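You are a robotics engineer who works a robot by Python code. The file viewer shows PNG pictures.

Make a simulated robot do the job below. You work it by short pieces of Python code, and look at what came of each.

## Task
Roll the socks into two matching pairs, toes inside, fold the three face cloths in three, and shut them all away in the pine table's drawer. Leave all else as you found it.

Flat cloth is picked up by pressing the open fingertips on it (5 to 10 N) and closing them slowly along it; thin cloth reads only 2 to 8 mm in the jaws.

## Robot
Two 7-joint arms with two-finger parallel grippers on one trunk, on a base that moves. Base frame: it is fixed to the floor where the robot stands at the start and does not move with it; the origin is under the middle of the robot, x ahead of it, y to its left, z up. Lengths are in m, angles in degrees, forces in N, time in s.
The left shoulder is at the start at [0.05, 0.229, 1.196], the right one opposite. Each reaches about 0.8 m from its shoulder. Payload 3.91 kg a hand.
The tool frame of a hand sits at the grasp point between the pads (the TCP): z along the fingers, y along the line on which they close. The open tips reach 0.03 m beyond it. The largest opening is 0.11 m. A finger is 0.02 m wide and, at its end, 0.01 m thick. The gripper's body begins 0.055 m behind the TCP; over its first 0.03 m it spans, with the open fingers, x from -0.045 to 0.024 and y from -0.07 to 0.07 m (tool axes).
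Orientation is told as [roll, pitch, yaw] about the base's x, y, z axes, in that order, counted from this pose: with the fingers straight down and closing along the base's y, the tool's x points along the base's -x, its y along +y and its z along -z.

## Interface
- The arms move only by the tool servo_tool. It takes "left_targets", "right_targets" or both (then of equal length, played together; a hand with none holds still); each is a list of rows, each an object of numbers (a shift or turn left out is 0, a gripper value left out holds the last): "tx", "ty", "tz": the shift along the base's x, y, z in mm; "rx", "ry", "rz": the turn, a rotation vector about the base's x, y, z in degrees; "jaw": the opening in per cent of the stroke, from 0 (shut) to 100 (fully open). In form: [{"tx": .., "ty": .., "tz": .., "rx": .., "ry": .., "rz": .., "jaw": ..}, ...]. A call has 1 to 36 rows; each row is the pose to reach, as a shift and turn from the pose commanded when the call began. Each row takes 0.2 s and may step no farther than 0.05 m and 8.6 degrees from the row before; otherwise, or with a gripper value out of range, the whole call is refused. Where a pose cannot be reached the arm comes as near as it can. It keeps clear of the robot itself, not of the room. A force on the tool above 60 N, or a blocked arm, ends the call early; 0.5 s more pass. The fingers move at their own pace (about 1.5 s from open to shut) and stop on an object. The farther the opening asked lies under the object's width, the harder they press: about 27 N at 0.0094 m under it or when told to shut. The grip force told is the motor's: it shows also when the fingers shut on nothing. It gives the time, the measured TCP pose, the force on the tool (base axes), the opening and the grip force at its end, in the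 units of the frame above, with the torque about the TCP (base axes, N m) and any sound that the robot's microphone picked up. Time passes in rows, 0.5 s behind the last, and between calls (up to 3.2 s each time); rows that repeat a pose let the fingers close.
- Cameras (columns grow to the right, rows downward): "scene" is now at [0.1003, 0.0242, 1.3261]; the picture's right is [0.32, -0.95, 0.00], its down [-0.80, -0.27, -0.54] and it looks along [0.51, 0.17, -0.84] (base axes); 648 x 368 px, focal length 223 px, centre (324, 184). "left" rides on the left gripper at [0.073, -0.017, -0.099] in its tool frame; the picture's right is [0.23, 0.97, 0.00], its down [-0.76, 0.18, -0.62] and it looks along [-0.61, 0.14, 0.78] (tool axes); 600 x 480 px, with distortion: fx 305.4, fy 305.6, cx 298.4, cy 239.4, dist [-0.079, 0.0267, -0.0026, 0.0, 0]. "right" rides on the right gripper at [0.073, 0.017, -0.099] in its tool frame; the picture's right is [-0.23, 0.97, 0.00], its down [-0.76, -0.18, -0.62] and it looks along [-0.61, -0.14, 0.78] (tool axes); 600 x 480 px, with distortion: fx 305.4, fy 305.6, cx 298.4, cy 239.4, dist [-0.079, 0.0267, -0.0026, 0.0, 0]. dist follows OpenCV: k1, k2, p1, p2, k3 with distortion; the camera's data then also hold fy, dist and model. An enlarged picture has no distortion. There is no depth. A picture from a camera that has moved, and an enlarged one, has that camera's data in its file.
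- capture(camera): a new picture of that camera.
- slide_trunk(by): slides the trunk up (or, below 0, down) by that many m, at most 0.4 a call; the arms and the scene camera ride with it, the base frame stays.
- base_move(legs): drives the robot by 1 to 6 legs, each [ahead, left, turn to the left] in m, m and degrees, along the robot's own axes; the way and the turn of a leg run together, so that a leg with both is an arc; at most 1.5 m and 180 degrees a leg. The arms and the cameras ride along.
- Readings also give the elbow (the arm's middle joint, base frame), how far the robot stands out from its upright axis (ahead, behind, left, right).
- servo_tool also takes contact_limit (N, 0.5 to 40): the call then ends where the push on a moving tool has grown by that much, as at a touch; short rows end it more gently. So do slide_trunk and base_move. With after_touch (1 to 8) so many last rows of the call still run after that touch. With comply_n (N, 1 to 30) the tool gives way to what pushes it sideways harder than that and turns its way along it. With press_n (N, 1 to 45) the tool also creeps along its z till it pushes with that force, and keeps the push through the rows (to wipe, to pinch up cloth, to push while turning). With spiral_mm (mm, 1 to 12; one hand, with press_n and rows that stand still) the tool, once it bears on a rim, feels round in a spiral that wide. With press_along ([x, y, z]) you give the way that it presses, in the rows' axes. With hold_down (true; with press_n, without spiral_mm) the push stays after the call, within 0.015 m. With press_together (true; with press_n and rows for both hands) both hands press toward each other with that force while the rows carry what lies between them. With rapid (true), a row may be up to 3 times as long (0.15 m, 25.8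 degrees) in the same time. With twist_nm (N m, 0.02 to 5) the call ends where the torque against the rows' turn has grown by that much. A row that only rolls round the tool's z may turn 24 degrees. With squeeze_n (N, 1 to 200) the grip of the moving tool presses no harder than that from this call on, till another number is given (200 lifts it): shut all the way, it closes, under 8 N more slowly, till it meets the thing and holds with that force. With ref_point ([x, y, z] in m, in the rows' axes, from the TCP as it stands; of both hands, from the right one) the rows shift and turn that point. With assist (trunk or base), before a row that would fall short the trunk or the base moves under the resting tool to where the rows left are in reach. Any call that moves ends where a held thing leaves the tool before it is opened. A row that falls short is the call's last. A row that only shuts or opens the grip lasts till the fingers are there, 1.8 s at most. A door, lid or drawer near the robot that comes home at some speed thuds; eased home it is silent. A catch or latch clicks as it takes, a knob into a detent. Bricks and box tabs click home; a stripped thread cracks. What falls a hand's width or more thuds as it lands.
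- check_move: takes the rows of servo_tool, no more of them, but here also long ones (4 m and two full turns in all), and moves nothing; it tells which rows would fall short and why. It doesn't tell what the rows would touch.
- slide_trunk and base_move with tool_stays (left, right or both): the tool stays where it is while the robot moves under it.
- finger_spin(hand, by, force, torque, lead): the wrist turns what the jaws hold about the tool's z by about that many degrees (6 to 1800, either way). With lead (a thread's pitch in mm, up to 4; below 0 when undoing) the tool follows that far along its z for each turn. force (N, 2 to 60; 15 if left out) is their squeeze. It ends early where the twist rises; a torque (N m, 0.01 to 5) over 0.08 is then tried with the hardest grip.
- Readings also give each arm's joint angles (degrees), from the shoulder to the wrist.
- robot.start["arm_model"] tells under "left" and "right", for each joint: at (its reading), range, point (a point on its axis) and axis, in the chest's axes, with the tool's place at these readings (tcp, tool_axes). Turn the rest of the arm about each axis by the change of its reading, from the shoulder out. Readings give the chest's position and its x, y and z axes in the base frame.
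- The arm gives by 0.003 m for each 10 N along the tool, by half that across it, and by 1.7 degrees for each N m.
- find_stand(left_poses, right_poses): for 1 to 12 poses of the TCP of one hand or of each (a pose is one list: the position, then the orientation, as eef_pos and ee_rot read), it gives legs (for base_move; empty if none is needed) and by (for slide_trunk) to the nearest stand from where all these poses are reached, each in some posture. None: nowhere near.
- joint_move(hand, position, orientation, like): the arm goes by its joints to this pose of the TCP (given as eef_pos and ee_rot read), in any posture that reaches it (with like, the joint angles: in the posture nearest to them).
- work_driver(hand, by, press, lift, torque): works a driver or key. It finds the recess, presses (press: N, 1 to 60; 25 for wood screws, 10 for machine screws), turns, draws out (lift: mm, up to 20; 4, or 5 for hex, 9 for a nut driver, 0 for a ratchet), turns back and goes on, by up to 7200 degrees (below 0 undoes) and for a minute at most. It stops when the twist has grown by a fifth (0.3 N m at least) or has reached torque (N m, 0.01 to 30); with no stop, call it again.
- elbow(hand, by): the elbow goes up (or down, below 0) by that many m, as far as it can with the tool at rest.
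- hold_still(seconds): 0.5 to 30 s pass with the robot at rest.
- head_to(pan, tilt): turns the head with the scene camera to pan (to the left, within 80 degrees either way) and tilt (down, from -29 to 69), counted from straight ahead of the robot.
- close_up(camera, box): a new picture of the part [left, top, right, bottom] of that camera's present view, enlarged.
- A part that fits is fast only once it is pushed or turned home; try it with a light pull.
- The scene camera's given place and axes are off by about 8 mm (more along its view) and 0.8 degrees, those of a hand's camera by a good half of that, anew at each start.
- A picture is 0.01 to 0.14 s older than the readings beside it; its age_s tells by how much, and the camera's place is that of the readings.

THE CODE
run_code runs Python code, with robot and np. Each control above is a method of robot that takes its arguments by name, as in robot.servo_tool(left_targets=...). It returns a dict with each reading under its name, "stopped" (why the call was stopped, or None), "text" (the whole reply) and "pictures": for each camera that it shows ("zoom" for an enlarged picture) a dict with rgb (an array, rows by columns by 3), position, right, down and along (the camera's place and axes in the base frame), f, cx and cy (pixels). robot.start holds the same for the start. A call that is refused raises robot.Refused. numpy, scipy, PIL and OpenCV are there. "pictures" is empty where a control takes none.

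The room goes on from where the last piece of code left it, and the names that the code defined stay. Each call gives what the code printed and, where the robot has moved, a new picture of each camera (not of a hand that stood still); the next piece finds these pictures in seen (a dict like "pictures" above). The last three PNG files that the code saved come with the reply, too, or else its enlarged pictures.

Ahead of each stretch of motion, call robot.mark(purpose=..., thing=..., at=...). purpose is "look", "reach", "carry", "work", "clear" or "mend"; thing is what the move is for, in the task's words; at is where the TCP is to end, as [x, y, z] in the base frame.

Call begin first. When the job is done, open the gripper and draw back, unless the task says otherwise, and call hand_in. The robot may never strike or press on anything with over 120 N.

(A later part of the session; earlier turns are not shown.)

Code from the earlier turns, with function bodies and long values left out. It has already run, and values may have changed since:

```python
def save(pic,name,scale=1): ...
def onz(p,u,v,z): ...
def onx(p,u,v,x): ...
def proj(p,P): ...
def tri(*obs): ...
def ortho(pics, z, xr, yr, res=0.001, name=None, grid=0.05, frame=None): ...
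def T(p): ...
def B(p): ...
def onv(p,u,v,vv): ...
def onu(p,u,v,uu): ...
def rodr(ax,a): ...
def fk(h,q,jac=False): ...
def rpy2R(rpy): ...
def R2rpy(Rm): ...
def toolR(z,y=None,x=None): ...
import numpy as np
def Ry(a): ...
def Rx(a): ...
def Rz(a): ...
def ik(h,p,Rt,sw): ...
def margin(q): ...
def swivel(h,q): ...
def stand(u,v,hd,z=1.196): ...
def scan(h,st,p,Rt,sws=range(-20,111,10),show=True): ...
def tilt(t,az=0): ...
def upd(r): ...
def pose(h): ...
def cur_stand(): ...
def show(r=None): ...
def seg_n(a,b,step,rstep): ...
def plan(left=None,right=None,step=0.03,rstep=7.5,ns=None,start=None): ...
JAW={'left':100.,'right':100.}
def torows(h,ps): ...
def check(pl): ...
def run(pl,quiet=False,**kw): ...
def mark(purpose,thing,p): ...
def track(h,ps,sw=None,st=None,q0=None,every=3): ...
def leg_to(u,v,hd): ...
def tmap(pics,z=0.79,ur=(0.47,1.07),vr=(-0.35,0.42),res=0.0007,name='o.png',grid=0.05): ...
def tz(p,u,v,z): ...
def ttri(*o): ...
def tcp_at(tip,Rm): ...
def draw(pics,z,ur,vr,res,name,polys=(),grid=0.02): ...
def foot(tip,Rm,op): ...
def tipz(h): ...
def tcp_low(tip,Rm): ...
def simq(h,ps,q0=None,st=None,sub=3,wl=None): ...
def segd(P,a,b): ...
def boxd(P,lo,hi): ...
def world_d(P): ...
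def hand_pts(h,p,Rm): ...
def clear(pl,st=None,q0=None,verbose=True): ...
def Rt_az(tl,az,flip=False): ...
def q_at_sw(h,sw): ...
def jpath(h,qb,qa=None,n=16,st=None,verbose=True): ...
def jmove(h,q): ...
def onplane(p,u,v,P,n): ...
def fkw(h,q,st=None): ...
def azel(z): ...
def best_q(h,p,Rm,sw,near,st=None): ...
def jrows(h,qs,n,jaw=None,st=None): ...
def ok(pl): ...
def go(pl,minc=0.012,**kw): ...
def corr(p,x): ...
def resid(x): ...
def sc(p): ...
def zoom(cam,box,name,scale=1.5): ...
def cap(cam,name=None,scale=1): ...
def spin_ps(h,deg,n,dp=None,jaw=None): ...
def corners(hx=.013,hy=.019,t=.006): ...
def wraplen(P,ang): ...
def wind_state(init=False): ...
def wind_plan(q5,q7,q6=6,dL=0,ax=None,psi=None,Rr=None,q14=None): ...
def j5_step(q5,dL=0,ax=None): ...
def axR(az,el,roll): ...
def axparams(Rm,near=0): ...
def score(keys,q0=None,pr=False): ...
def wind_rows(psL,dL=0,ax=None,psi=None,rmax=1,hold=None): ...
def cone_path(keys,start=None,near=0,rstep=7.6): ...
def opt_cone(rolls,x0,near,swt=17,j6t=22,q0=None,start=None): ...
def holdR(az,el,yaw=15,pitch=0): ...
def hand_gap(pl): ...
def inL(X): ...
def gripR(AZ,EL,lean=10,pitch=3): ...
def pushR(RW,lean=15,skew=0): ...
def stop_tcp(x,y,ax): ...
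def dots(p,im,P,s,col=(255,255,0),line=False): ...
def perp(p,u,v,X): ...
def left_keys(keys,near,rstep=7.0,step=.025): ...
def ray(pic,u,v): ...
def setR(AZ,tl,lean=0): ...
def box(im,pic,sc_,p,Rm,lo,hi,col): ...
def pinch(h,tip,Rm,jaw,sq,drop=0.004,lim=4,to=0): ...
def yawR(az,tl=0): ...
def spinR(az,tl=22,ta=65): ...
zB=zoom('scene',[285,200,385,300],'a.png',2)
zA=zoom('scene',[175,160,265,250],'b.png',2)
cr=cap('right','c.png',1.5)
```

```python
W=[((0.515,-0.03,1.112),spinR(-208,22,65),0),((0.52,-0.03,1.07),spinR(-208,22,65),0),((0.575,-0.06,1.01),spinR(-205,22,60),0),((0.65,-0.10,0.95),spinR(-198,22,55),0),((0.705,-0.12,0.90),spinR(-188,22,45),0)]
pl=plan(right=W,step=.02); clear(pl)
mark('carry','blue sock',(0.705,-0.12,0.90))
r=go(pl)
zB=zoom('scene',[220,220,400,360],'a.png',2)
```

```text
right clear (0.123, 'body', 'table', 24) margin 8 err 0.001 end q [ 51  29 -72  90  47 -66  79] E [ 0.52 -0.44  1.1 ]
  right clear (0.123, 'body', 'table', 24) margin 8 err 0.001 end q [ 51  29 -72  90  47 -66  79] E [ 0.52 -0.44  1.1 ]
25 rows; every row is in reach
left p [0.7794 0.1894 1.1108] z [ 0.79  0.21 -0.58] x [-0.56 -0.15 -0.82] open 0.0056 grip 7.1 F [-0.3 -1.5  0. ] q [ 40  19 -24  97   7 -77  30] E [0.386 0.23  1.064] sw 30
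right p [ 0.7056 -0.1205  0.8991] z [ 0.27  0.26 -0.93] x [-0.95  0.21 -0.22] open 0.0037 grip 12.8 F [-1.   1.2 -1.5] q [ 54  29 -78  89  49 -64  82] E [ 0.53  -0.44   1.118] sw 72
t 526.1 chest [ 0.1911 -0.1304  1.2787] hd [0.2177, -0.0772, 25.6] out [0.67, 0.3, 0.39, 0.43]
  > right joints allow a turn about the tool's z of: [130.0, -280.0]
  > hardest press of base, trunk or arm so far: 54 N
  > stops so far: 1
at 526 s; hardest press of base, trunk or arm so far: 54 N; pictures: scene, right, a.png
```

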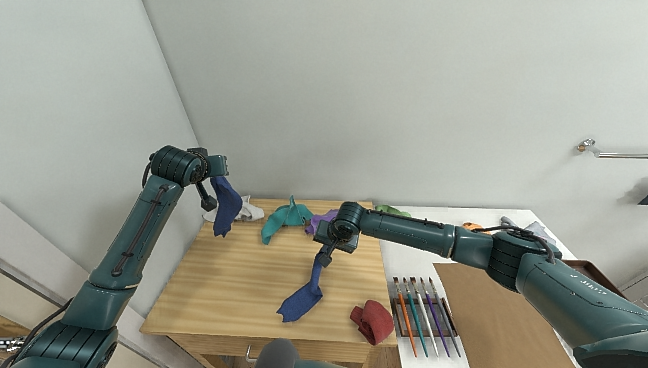

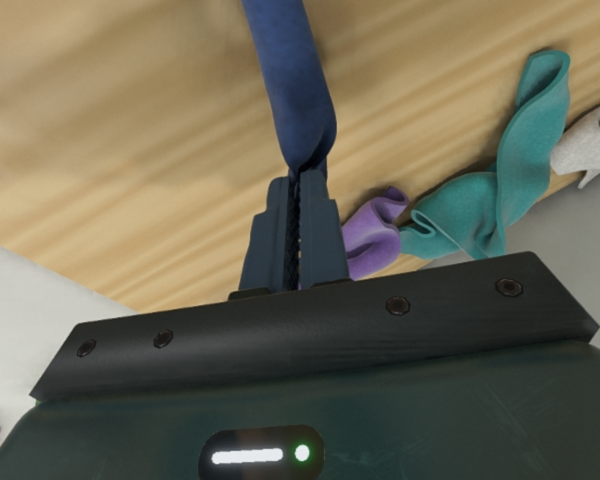

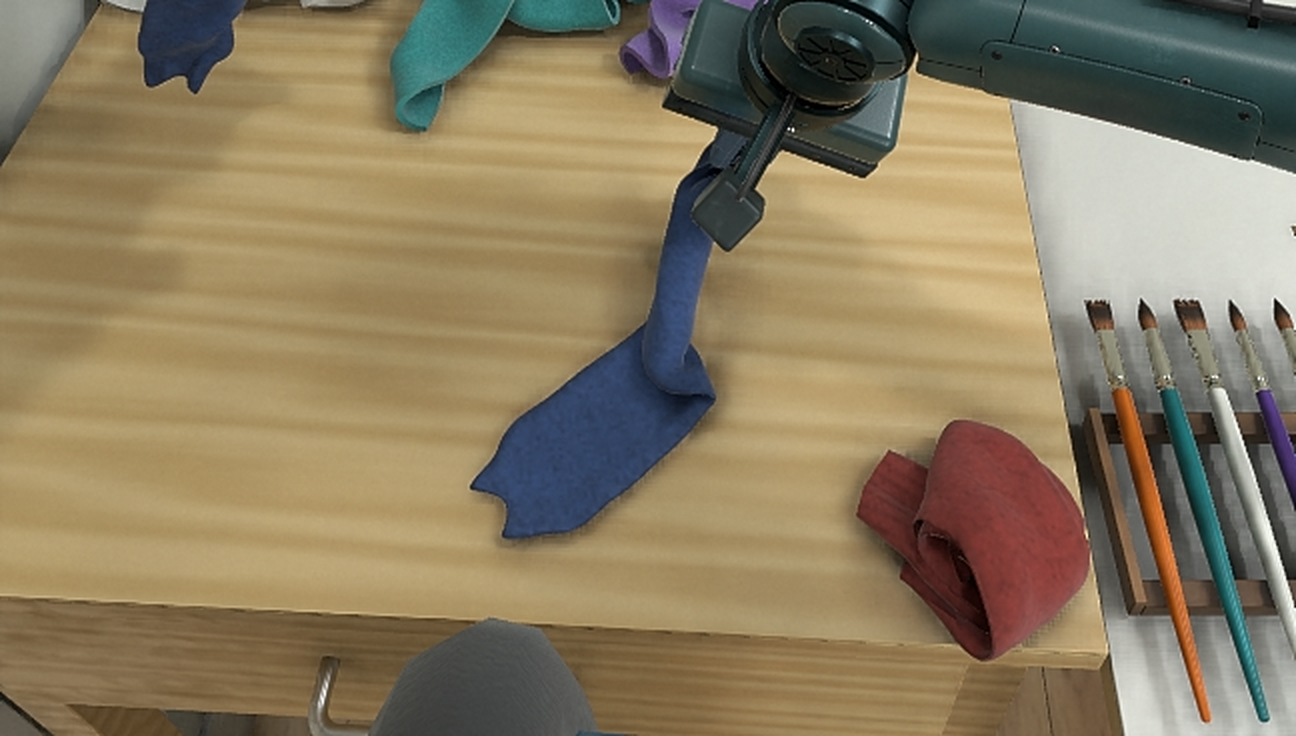

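```python
W=[]
for tip,az,tl,ta in (((0.70,-0.115,0.895),-140,18,45),((0.695,-0.12,0.905),-90,15,30),((0.70,-0.125,0.90),-40,18,10)):
    Rm=spinR(az,tl,ta); W.append((tcp_at(tip,Rm),Rm,0))
pl=plan(right=W,step=.02,rstep=8)
mark('work','blue sock',W[-1][0])
r=go(pl)
zB=zoom('scene',[220,220,400,360],'a.png',2)
```

```text
right clear (0.128, 'body', 'table', 0) margin 40 err 0.001 end q [  79   25 -107   94   59  -65  -49] E [ 0.58 -0.41  1.22]
21 rows; every row is in reach
left p [0.7794 0.1894 1.111 ] z [ 0.79  0.21 -0.58] x [-0.56 -0.15 -0.82] open 0.0056 grip 7.7 F [-0.3 -1.6  0.1] q [ 40  19 -24  97   7 -77  30] E [0.386 0.23  1.063] sw 30
right p [ 0.6909 -0.1255  0.9296] z [ 0.31  0.05 -0.95] x [ 0.72 -0.67  0.2 ] open 0.0034 grip 13.0 F [-0.7  1.1 -1.3] q [  79   25 -107   94   58  -66  -48] E [ 0.579 -0.411  1.218] sw 98
t 531.3 chest [ 0.191  -0.1303  1.2781] hd [0.2177, -0.0772, 25.6] out [0.67, 0.3, 0.39, 0.41]
  > right joints allow a turn about the tool's z of: [280.0, -140.0]
  > hardest press of base, trunk or arm so far: 54 N
  > stops so far: 1
at 531 s; hardest press of base, trunk or arm so far: 54 N; pictures: scene, right, a.png
```

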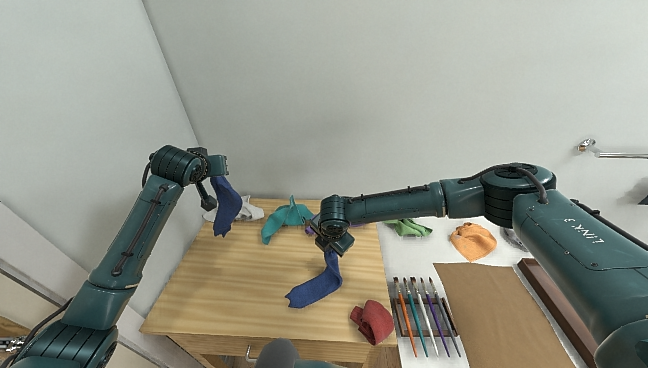

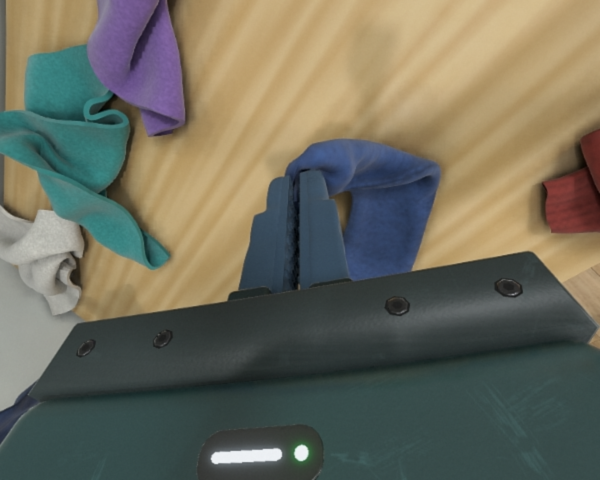

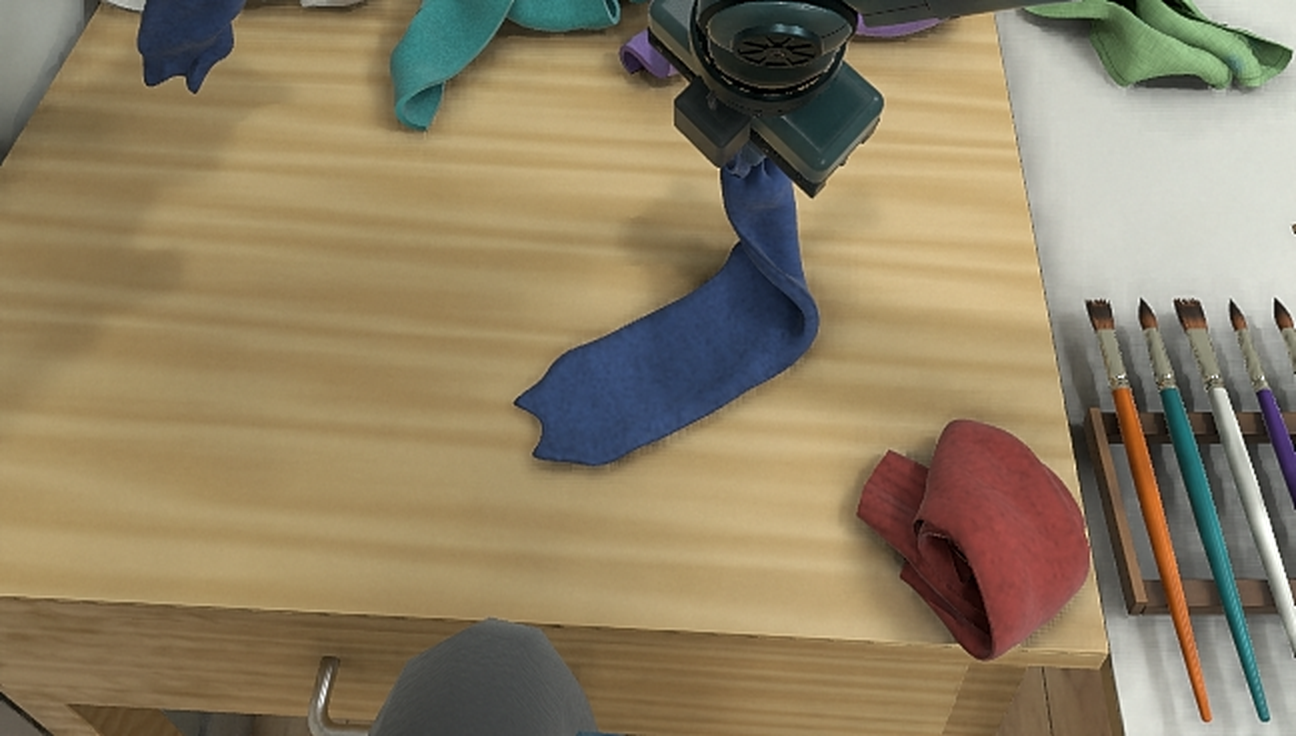

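```python
W=[]
for tip,az,tl,ta in (((0.71,-0.135,0.90),10,15,20),((0.72,-0.15,0.895),55,15,50),((0.73,-0.16,0.885),95,18,70)):
    Rm=spinR(az,tl,ta); W.append((tcp_at(tip,Rm),Rm,0))
pl=plan(right=W,step=.02,rstep=8); clear(pl); print(check(pl)['text'])
```

```text
right clear (0.143, 'body', 'table', 18) margin 3 err 0.141 end q [  88   28 -126  107   60  -40 -169] E [ 0.58 -0.43  1.26]
19 rows; right hand would fall short: row 15, 16, 17, 18, 19 (row 15: joint 7 at its end (1 is at the shoulder); short by 0.002 m and 3.0 degrees; another posture of the arm reaches the last pose; with assist the robot looks for a place from which the rows are in reach)
right hand would fall short: row 15, 16, 17, 18, 19 (row 15: joint 7 at its end (1 is at the shoulder); short by 0.002 m and 3.0 degrees; another posture of the arm reaches the last pose; with assist the robot looks for a place from which the rows are in reach)
at 531 s; hardest press of base, trunk or arm so far: 54 N; pictures: scene
```

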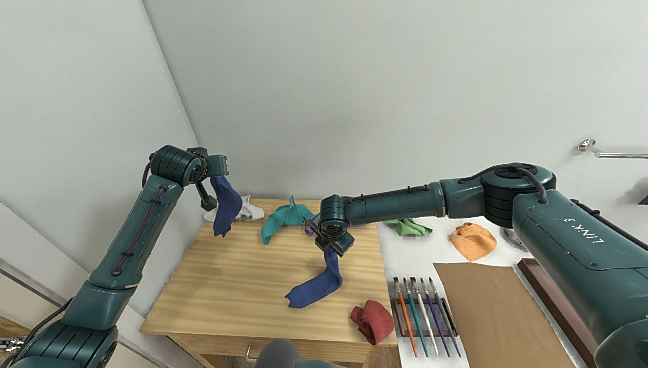

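```python
for tl,ta in ((15,0),(25,0),(25,-30),(10,-60),(25,30),(10,120)):
  for az2 in (70,85):
    W=[]
    for tip,az in (((0.71,-0.135,0.90),0),((0.72,-0.15,0.895),35),((0.73,-0.16,0.885),az2)):
        Rm=spinR(az,tl,ta); W.append((tcp_at(tip,Rm),Rm,0))
    pl=plan(right=W,step=.02,rstep=8); print(tl,ta,az2,end=''); clear(pl)
```

```text
15 0 70  right clear (0.145, 'body', 'table', 15) margin 6 err 0.001 end q [  88   23 -122   87   73  -55 -166] E [ 0.59 -0.4   1.26]
15 0 85  right clear (0.147, 'body', 'table', 16) margin 2 err 0.026 end q [  97   16 -137   92   76  -45 -170] E [ 0.59 -0.37  1.3 ]
25 0 70  right clear (0.127, 'body', 'table', 15) margin 13 err 0.001 end q [  94   18 -134   94   59  -49 -146] E [ 0.59 -0.38  1.29]
25 0 85  right clear (0.13, 'body', 'table', 15) margin 10 err 0.001 end q [  96   17 -137   94   60  -47 -158] E [ 0.59 -0.37  1.3 ]
25 -30 70  right clear (0.13, 'body', 'table', 15) margin 17 err 0.001 end q [  90   13 -127   85   68  -65 -155] E [ 0.59 -0.35  1.26]
25 -30 85  right clear (0.13, 'body', 'table', 17) margin 4 err 0.001 end q [  91   12 -129   85   69  -63 -168] E [ 0.59 -0.34  1.27]
10 -60 70  right clear (0.156, 'body', 'table', 15) margin 2 err 0.042 end q [  85   19 -115   83   80  -70 -170] E [ 0.59 -0.38  1.24]
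10 -60 85  right clear (0.157, 'body', 'table', 17) margin 2 err 0.215 end q [  81   21 -110   98   71  -77 -170] E [ 0.58 -0.39  1.23]
25 30 70  right clear (0.127, 'body', 'table', 14) margin 12 err 0.001 end q [  95   25 -135   95   57  -34 -149] E [ 0.58 -0.42  1.29]
25 30 85  right clear (0.126, 'body', 'table', 16) margin 8 err 0.001 end q [  98   23 -139   95   58  -31 -160] E [ 0.58 -0.4   1.3 ]
10 120 70  right clear (0.153, 'body', 'table', 15) margin 5 err 0.173 end q [  76   28  -94   97   86  -74 -167] E [ 0.57 -0.42  1.21]
10 120 85  right clear (0.154, 'body', 'table', 17) margin 5 err 0.270 end q [  76   25  -94  107   86  -74 -167] E [ 0.58 -0.41  1.21]
at 531 s; hardest press of base, trunk or arm so far: 54 N; pictures: none, as the robot has not moved
```

```python
W=[]
for tip,az in (((0.71,-0.135,0.90),0),((0.72,-0.15,0.895),40),((0.73,-0.16,0.885),85)):
    Rm=spinR(az,25,0); W.append((tcp_at(tip,Rm),Rm,0))
pl=plan(right=W,step=.02,rstep=8)
mark('work','blue sock',W[-1][0])
r=go(pl)
zB=zoom('scene',[250,220,400,340],'a.png',2)
```

```text
right clear (0.13, 'body', 'table', 16) margin 11 err 0.001 end q [  96   17 -136   94   60  -47 -158] E [ 0.59 -0.37  1.29]
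18 rows; every row is in reach
left p [0.7794 0.1894 1.111 ] z [ 0.79  0.21 -0.58] x [-0.56 -0.15 -0.82] open 0.0056 grip 7.9 F [-0.3 -1.4  0. ] q [ 40  19 -25  97   8 -77  30] E [0.386 0.233 1.065] sw 31
right p [ 0.7172 -0.1602  0.9116] z [ 0.42 -0.   -0.91] x [0.07 1.   0.03] open 0.0033 grip 12.9 F [-0.9  0.8 -1.7] q [  94   19 -133   93   59  -50 -161] E [ 0.589 -0.38   1.283] sw 124
t 535.3 chest [ 0.1908 -0.1304  1.2775] hd [0.2177, -0.0772, 25.6] out [0.67, 0.3, 0.39, 0.38]
  > right joints allow a turn about the tool's z of: [360.0, -20.0]
  > hardest press of base, trunk or arm so far: 54 N
  > stops so far: 1
at 535 s; hardest press of base, trunk or arm so far: 54 N; pictures: scene, right, a.png
```

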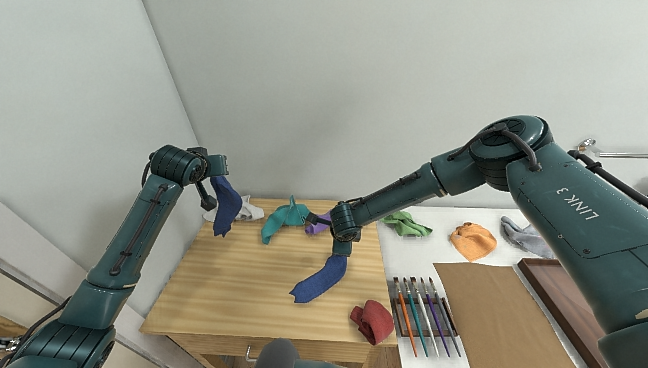

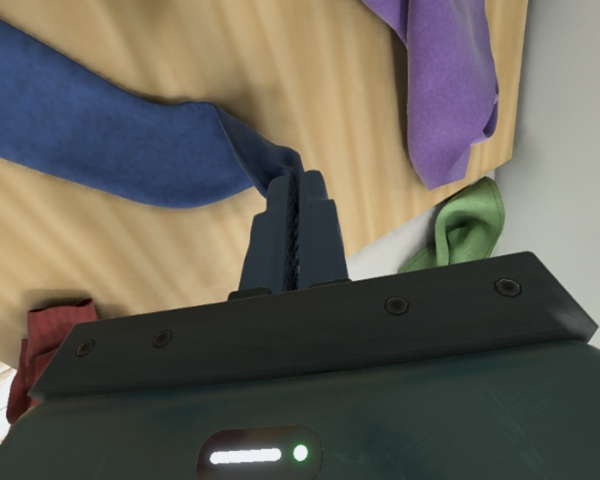

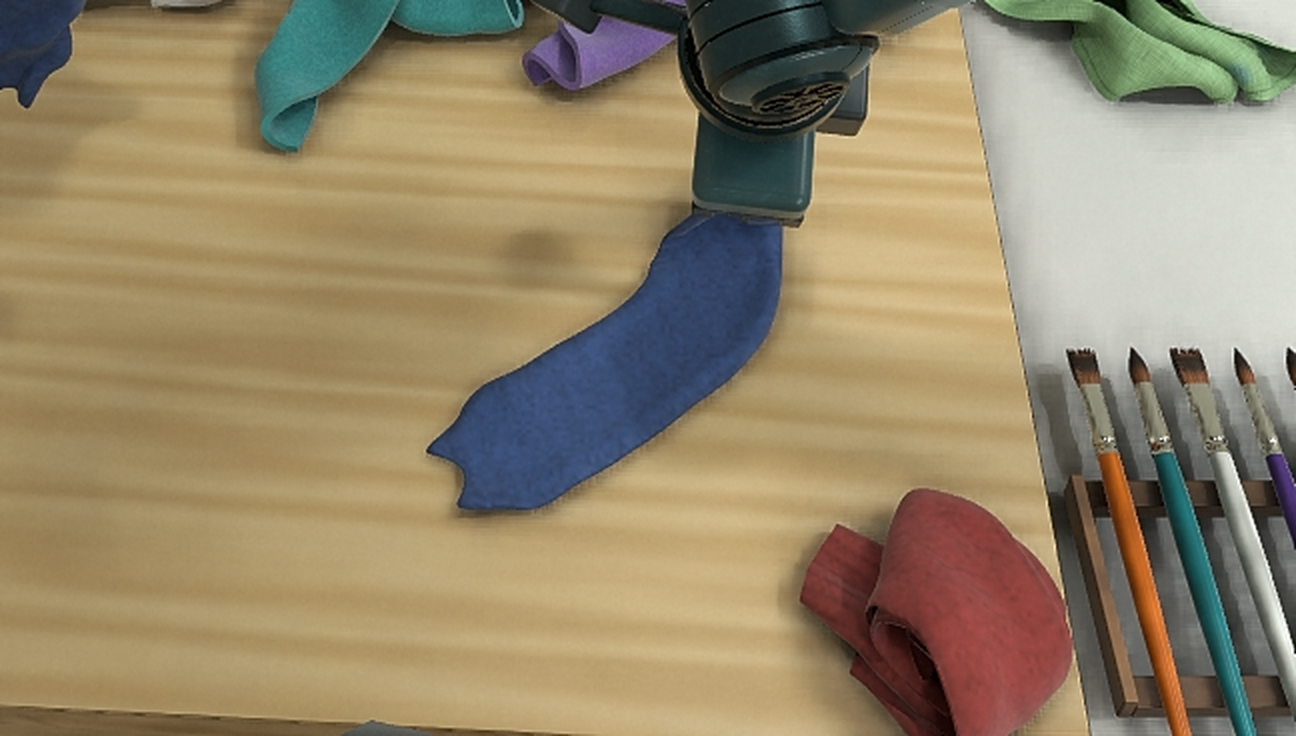

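```python
cr=cap('right')
tmap([zB],0.805,(0.49,0.89),(-0.31,0.12),0.0005,'a.png',0.02)
tmap([cr],0.805,(0.49,0.89),(-0.31,0.12),0.0005,'b.png',0.02)
```

```text
at 535 s; hardest press of base, trunk or arm so far: 54 N; pictures: a.png, b.png
```

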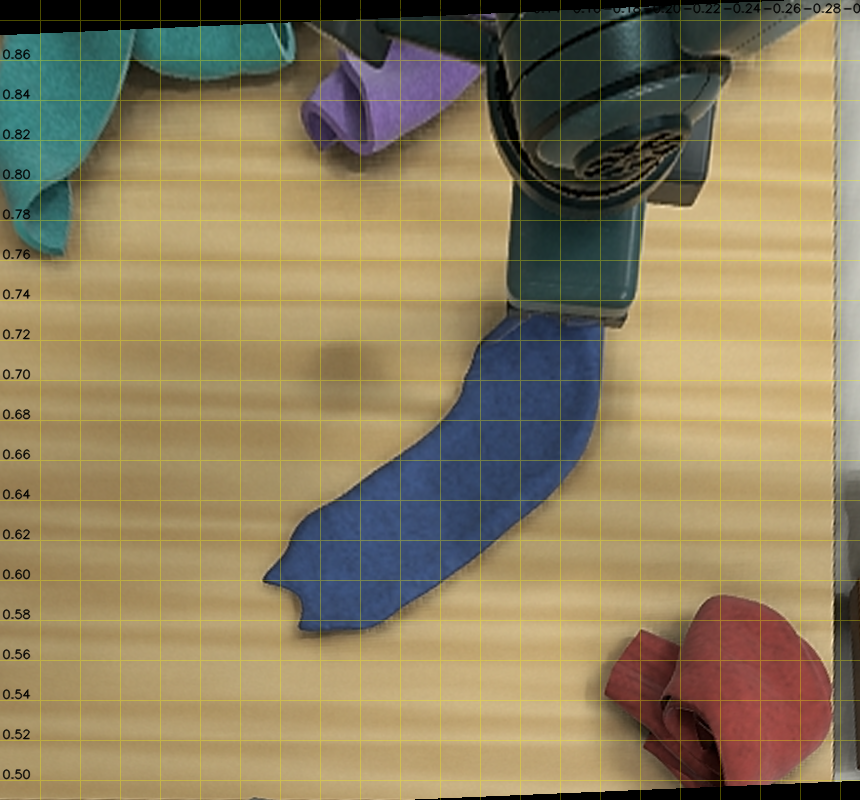

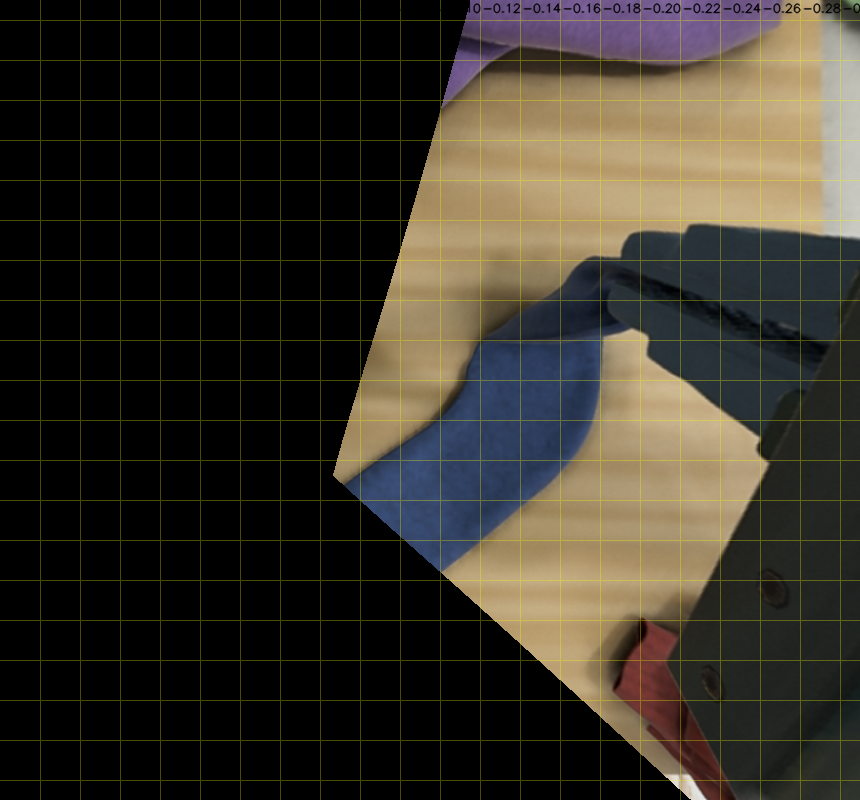

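```python
W=[]
for tip,az,tl in (((0.755,-0.158,0.87),45,20),((0.785,-0.158,0.84),10,14),((0.803,-0.158,0.812),-5,10)):
    Rm=spinR(az,tl,0); W.append((tcp_at(tip,Rm),Rm,0))
pl=plan(right=W,step=.02,rstep=8)
mark('carry','blue sock',W[-1][0])
r=go(pl,quiet=True)
p,Rm=pose('right')
mark('clear','blue sock',(0.78,-0.23,0.95))
pl=plan(right=[(p,Rm,20),(p+[0.012,0,0.008],Rm,45),(p+[0.01,-0.01,0.06],Rt_az(18,0,True),55),((0.74,-0.27,0.96),Rt_az(28,0,True),60)],ns=[2,2,0,0],step=.025)
r=go(pl)
zB=zoom('scene',[250,200,400,340],'a.png',2)
```

```text
right clear (0.086, 'body', 'table', 11) margin 15 err 0.001 end q [  73   11 -113   46   86  -53 -122] E [ 0.57 -0.34  1.18]
12 rows; every row is in reach
  right clear (0.087, 'body', 'table', 1) margin 25 err 0.001 end q [  92   44 -122  104   51  -55  -92] E [ 0.55 -0.51  1.28]
13 rows; every row is in reach
left p [0.7796 0.1896 1.1107] z [ 0.79  0.21 -0.58] x [-0.56 -0.15 -0.82] open 0.0056 grip 7.6 F [-0.5 -1.4  0.2] q [ 40  20 -25  97   8 -77  30] E [0.386 0.233 1.065] sw 31
right p [ 0.7396 -0.2701  0.9592] z [ 0.46  0.01 -0.89] x [0.89 0.   0.46] open 0.0663 grip 0.1 F [-1.   1.3 -1.5] q [  93   44 -123  104   52  -54  -92] E [ 0.546 -0.508  1.281] sw 112
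t 550.8 chest [ 0.1909 -0.1305  1.2776] hd [0.2177, -0.0772, 25.6] out [0.67, 0.3, 0.39, 0.51]
  > right joints allow a turn about the tool's z of: [340.0, -90.0]
  > hardest press of base, trunk or arm so far: 54 N
  > stops so far: 1
at 551 s; hardest press of base, trunk or arm so far: 54 N; pictures: scene, right, a.png
```

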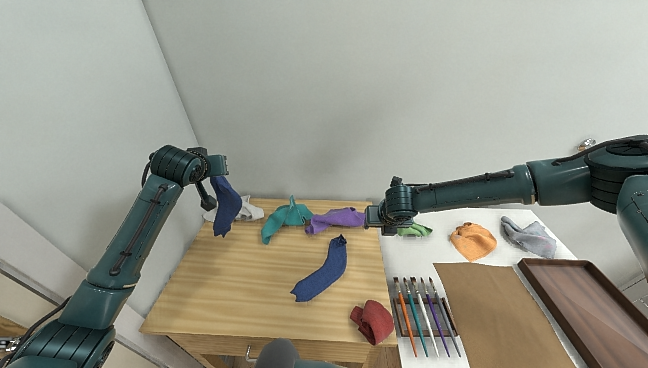

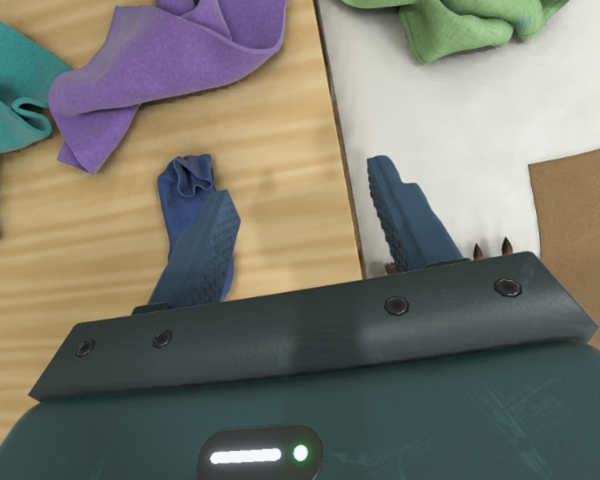

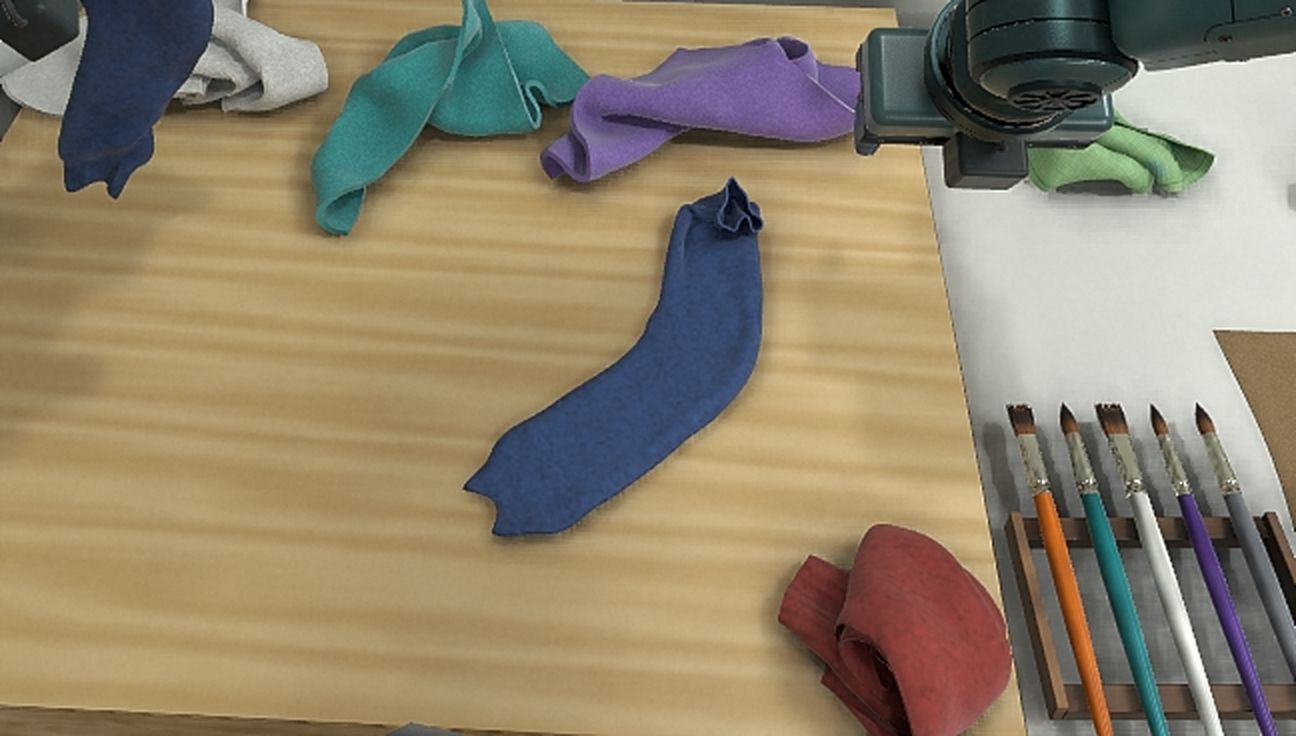

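```python
Rm=Rt_az(50,-30,False); pT=tcp_at((0.622,-0.028,1.06),Rm)
W=[((0.69,0.08,1.10),Rt_az(53,-8,False),0),(pT,Rm,0)]
pl=plan(left=W,step=.025); 
mark('carry','blue sock',pT)
r=go(pl,minc=.03)
zA=zoom('scene',[230,170,400,340],'a.png',2)
```

```text
left clear (0.022, 'upper', 'lever', 8) margin 13 err 0.001 end q [ 25  23 -37 131  28 -82  17] E [0.32 0.24 1.02]
NOT RUN: clearance 0.022
at 551 s; hardest press of base, trunk or arm so far: 54 N; pictures: a.png
```

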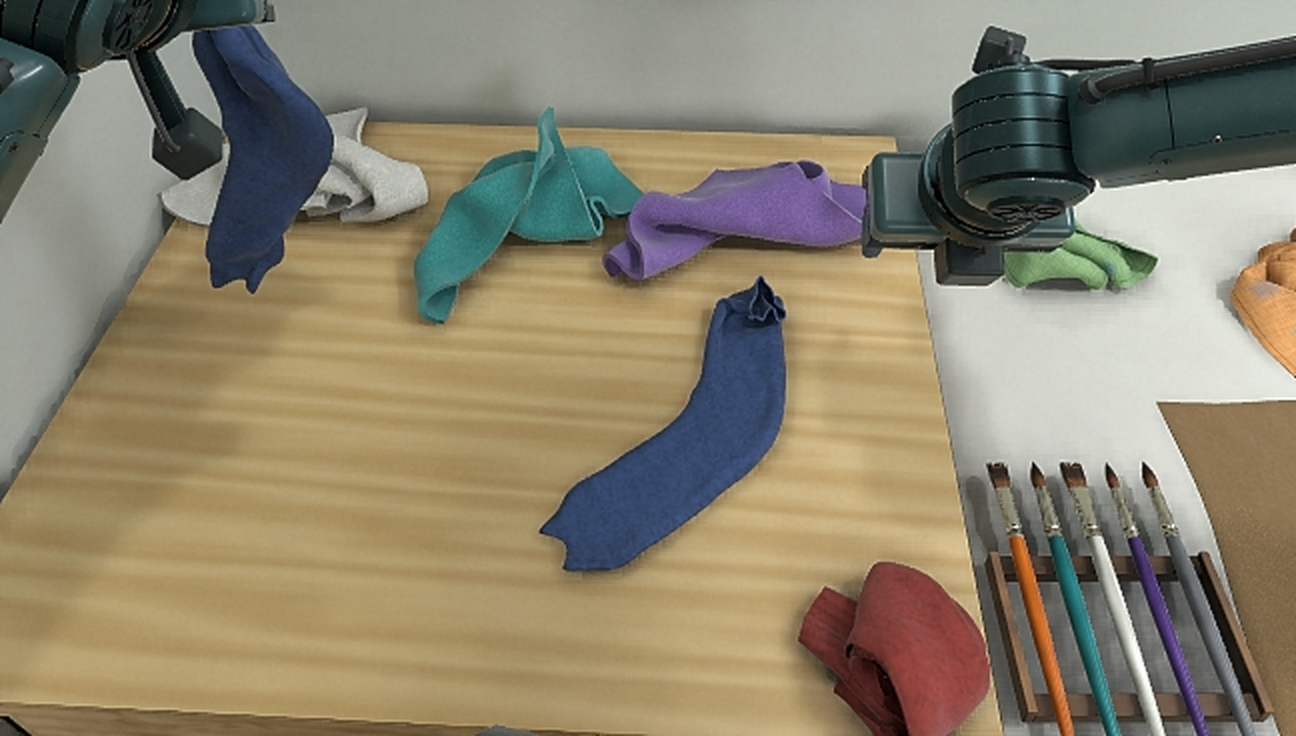

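```python
for mid,Rmid,tl in (((0.73,0.06,1.10),Rt_az(53,5,False),50),((0.73,0.04,1.10),Rt_az(50,5,False),45),((0.72,0.05,1.11),Rt_az(45,5,False),40),((0.74,0.02,1.11),Rt_az(50,10,False),50)):
    Rm=Rt_az(tl,-28,False); pT=tcp_at((0.622,-0.028,1.06),Rm)
    W=[(mid,Rmid,0),(pT,Rm,0)]
    pl=plan(left=W,step=.025); clear(pl)
```

```text
left clear (0.029, 'upper', 'lever', 12) margin 13 err 0.001 end q [ 25  22 -38 131  25 -83  18] E [0.32 0.23 1.02]
  left clear (0.042, 'upper', 'lever', 12) margin 15 err 0.001 end q [ 28  19 -37 129  27 -91  18] E [0.33 0.22 1.02]
  left clear (0.045, 'upper', 'lever', 0) margin 17 err 0.001 end q [ 30  16 -37 127  29 -98  17] E [0.35 0.2  1.03]
  left clear (0.032, 'upper', 'lever', 12) margin 13 err 0.001 end q [ 24  22 -38 131  25 -83  18] E [0.32 0.23 1.02]
at 551 s; hardest press of base, trunk or arm so far: 54 N; pictures: none, as the robot has not moved
```

```python
Rm=Rt_az(42,-28,False); pT=tcp_at((0.625,-0.03,1.065),Rm)
W=[((0.725,0.045,1.11),Rt_az(46,5,False),0),(pT,Rm,0)]
pl=plan(left=W,step=.022); 
mark('carry','blue sock',pT)
r=go(pl,minc=.03)
zA=zoom('scene',[230,170,400,340],'a.png',2)
```

```text
left clear (0.045, 'upper', 'lever', 0) margin 17 err 0.001 end q [ 30  16 -37 127  28 -96  17] E [0.35 0.21 1.03]
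15 rows; every row is in reach
left p [ 0.6073 -0.02    1.087 ] z [ 0.59 -0.32 -0.75] x [-0.66  0.35 -0.67] open 0.0056 grip 7.0 F [-0.1 -1.  -0.9] q [ 30  16 -36 127  28 -96  16] E [0.349 0.202 1.023] sw 29
right p [ 0.74   -0.2699  0.9591] z [ 0.46  0.01 -0.89] x [0.89 0.   0.46] open 0.0663 grip 0.1 F [-0.8  1.2 -1.6] q [  93   44 -123  104   52  -54  -92] E [ 0.546 -0.508  1.281] sw 112
t 554.4 chest [ 0.1909 -0.1304  1.2776] hd [0.2177, -0.0772, 25.6] out [0.55, 0.3, 0.37, 0.51]
  > left joints allow a turn about the tool's z of: [290.0, -70.0]
  > hardest press of base, trunk or arm so far: 54 N
  > stops so far: 1
at 555 s; hardest press of base, trunk or arm so far: 54 N; pictures: scene, left, a.png
```

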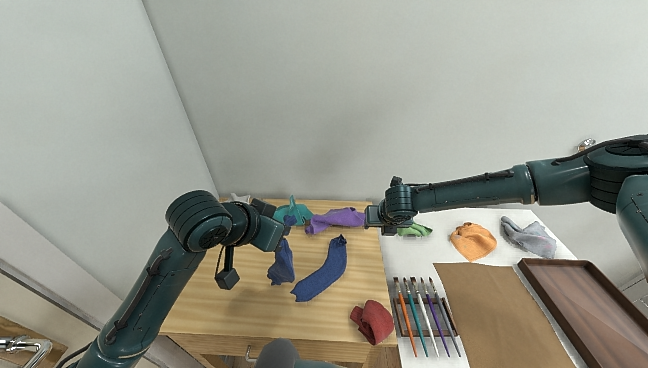

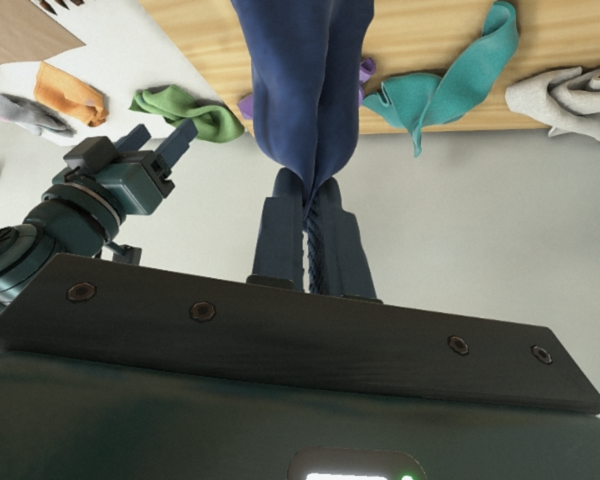

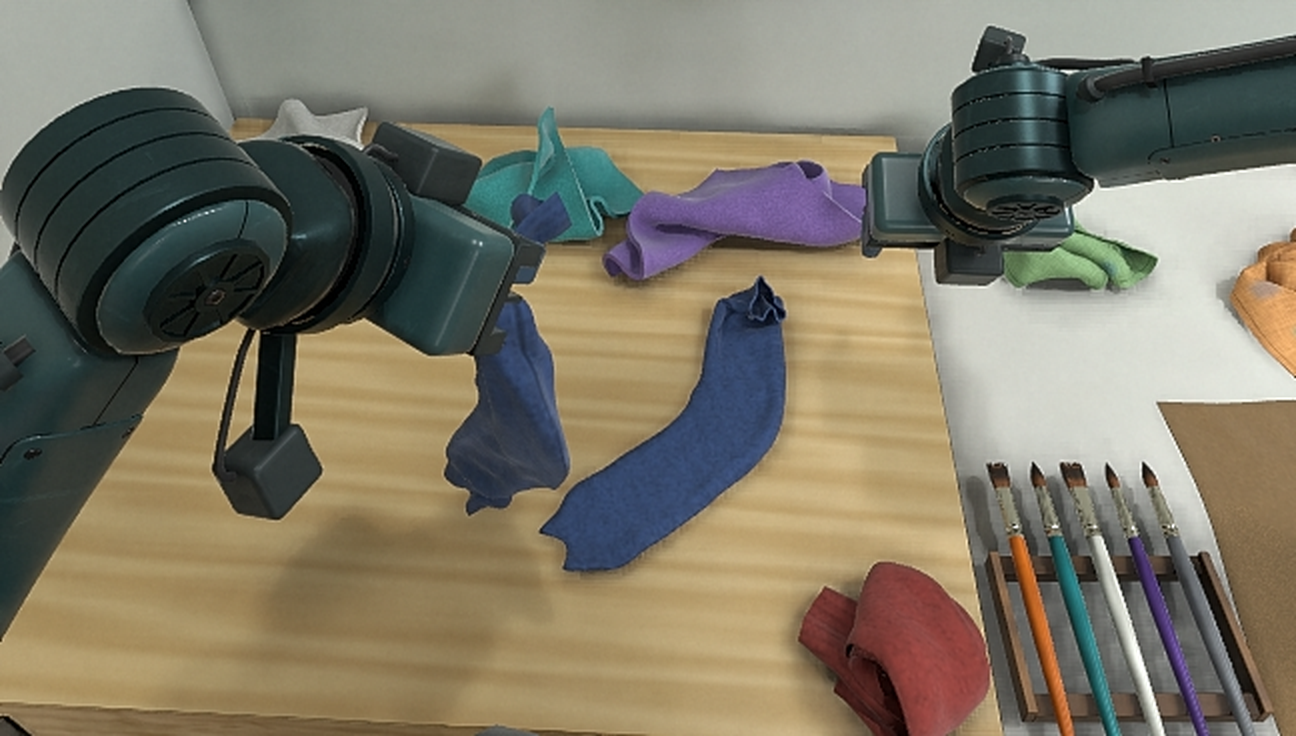

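```python
zA=zoom('scene',[255,235,325,310],'a.png',2)
```

```text
at 557 s; hardest press of base, trunk or arm so far: 54 N; pictures: a.png
```

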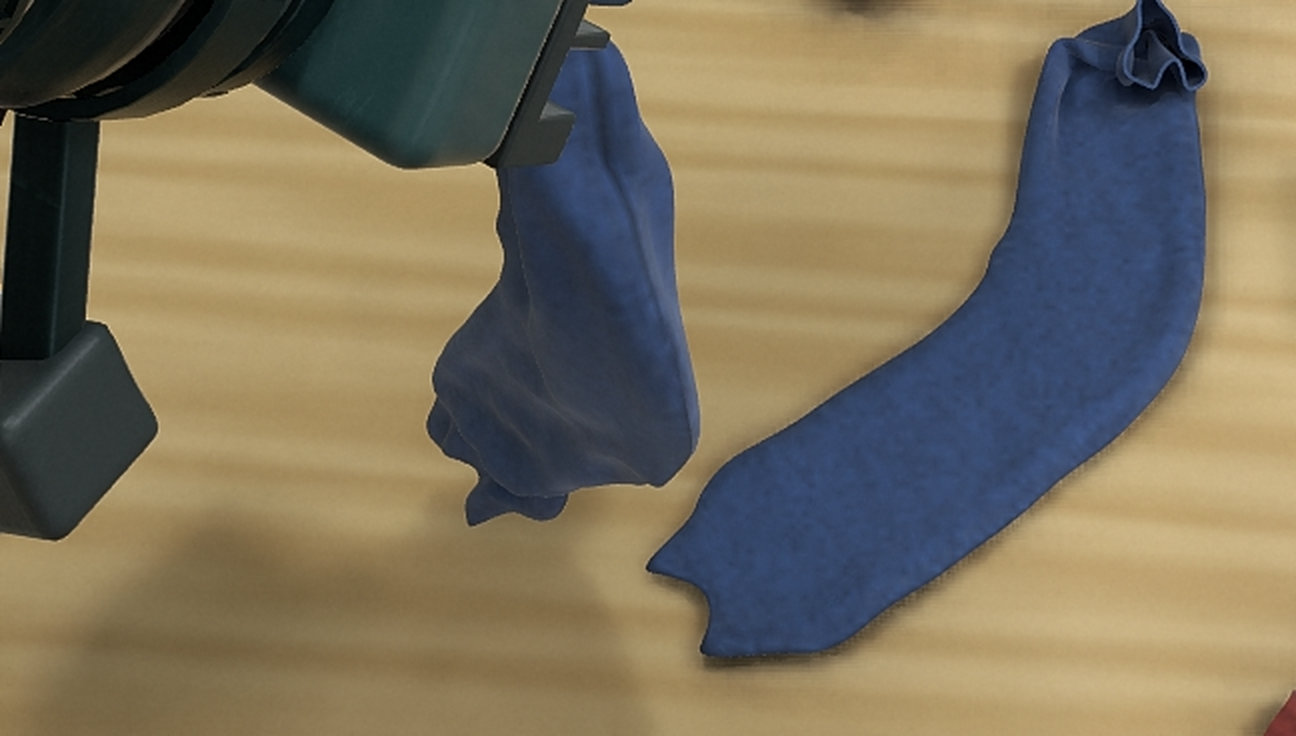

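```python
for nm,(x,y) in dict(t1=(470,524),t2=(430,430),heel=(660,485)).items():
    print(nm,[np.round(tz(zA,x/2,y/2,z),3) for z in (.82,.84,.86,.95,.98)])
for nm,(x,y) in dict(t1=(650,570),t2=(705,655),heel=(1190,350),inst=(975,290),cuffL=(1055,42),cuffR=(1200,60)).items():
    print('B',nm,np.round(tz(zA,x/2,y/2,.806),3))
```

```text
t1 [array([0.605, 0.036, 0.82 ]), array([0.595, 0.031, 0.84 ]), array([0.585, 0.026, 0.86 ]), array([0.542, 0.004, 0.95 ]), array([ 0.527, -0.004,  0.98 ])]
t2 [array([0.633, 0.055, 0.82 ]), array([0.622, 0.049, 0.84 ]), array([0.611, 0.043, 0.86 ]), array([0.564, 0.018, 0.95 ]), array([0.548, 0.01 , 0.98 ])]
heel [array([ 0.619, -0.017,  0.82 ]), array([ 0.609, -0.02 ,  0.84 ]), array([ 0.598, -0.023,  0.86 ]), array([ 0.553, -0.039,  0.95 ]), array([ 0.538, -0.044,  0.98 ])]
B t1 [ 0.6   -0.015  0.806]
B t2 [ 0.577 -0.035  0.806]
B heel [ 0.676 -0.175  0.806]
B inst [ 0.694 -0.106  0.806]
B cuffL [ 0.794 -0.131  0.806]
B cuffR [ 0.788 -0.182  0.806]
at 557 s; hardest press of base, trunk or arm so far: 54 N; pictures: none, as the robot has not moved
```

```python
W=[]
for tip,tl,az in (((0.598,-0.082,1.045),42,-28),((0.608,-0.09,1.015),42,-28),((0.665,-0.112,0.962),42,-26),((0.73,-0.138,0.90),42,-20),((0.768,-0.152,0.85),40,-12)):
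    Rm=Rt_az(tl,az,False); W.append((tcp_at(tip,Rm),Rm,0))
pR,RR=pose('right')
WR=[(pR+np.array([-0.02,-0.10,0.02])*f,RR,60) for f in (.3,.5,1,1,1)]
pl=plan(left=W,right=WR,step=.018); hand_gap(pl)
mark('carry','blue sock',W[-1][0])
r=go(pl,minc=.025)
zA=zoom('scene',[250,200,400,340],'a.png',2)
```

```text
hand gap 0.099 20
  left clear (0.065, 'upper', 'lever', 0) margin 11 err 0.000 end q [ 34 -12 -49  59  -2 -55  32] E [0.39 0.06 1.04]
  right clear (0.187, 'body', 'table', 0) margin 19 err 0.000 end q [ 100   63 -128  112   53  -50 -104] E [ 0.48 -0.59  1.29]
21 rows; every row is in reach
left p [ 0.7497 -0.1491  0.8739] z [ 0.63 -0.13 -0.76] x [-0.75  0.16 -0.65] open 0.0056 grip 7.3 F [-0.1 -1.2 -0.5] q [ 34 -12 -49  59  -2 -55  33] E [0.39  0.056 1.037] sw 21
right p [ 0.7196 -0.37    0.9786] z [ 0.46  0.01 -0.89] x [0.89 0.   0.46] open 0.0663 grip 0.0 F [-0.9  1.  -1.6] q [  96   64 -123  112   52  -52 -105] E [ 0.474 -0.589  1.284] sw 109
t 561.4 chest [ 0.1908 -0.1304  1.2781] hd [0.2177, -0.0772, 25.6] out [0.58, 0.3, 0.3, 0.57]
  > left joints allow a turn about the tool's z of: [270.0, -40.0]
  > right joints allow a turn about the tool's z of: [290.0, -70.0]
  > hardest press of base, trunk or arm so far: 54 N
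  > stops so far: 1
at 561 s; hardest press of base, trunk or arm so far: 54 N; pictures: scene, right, left, a.png
```

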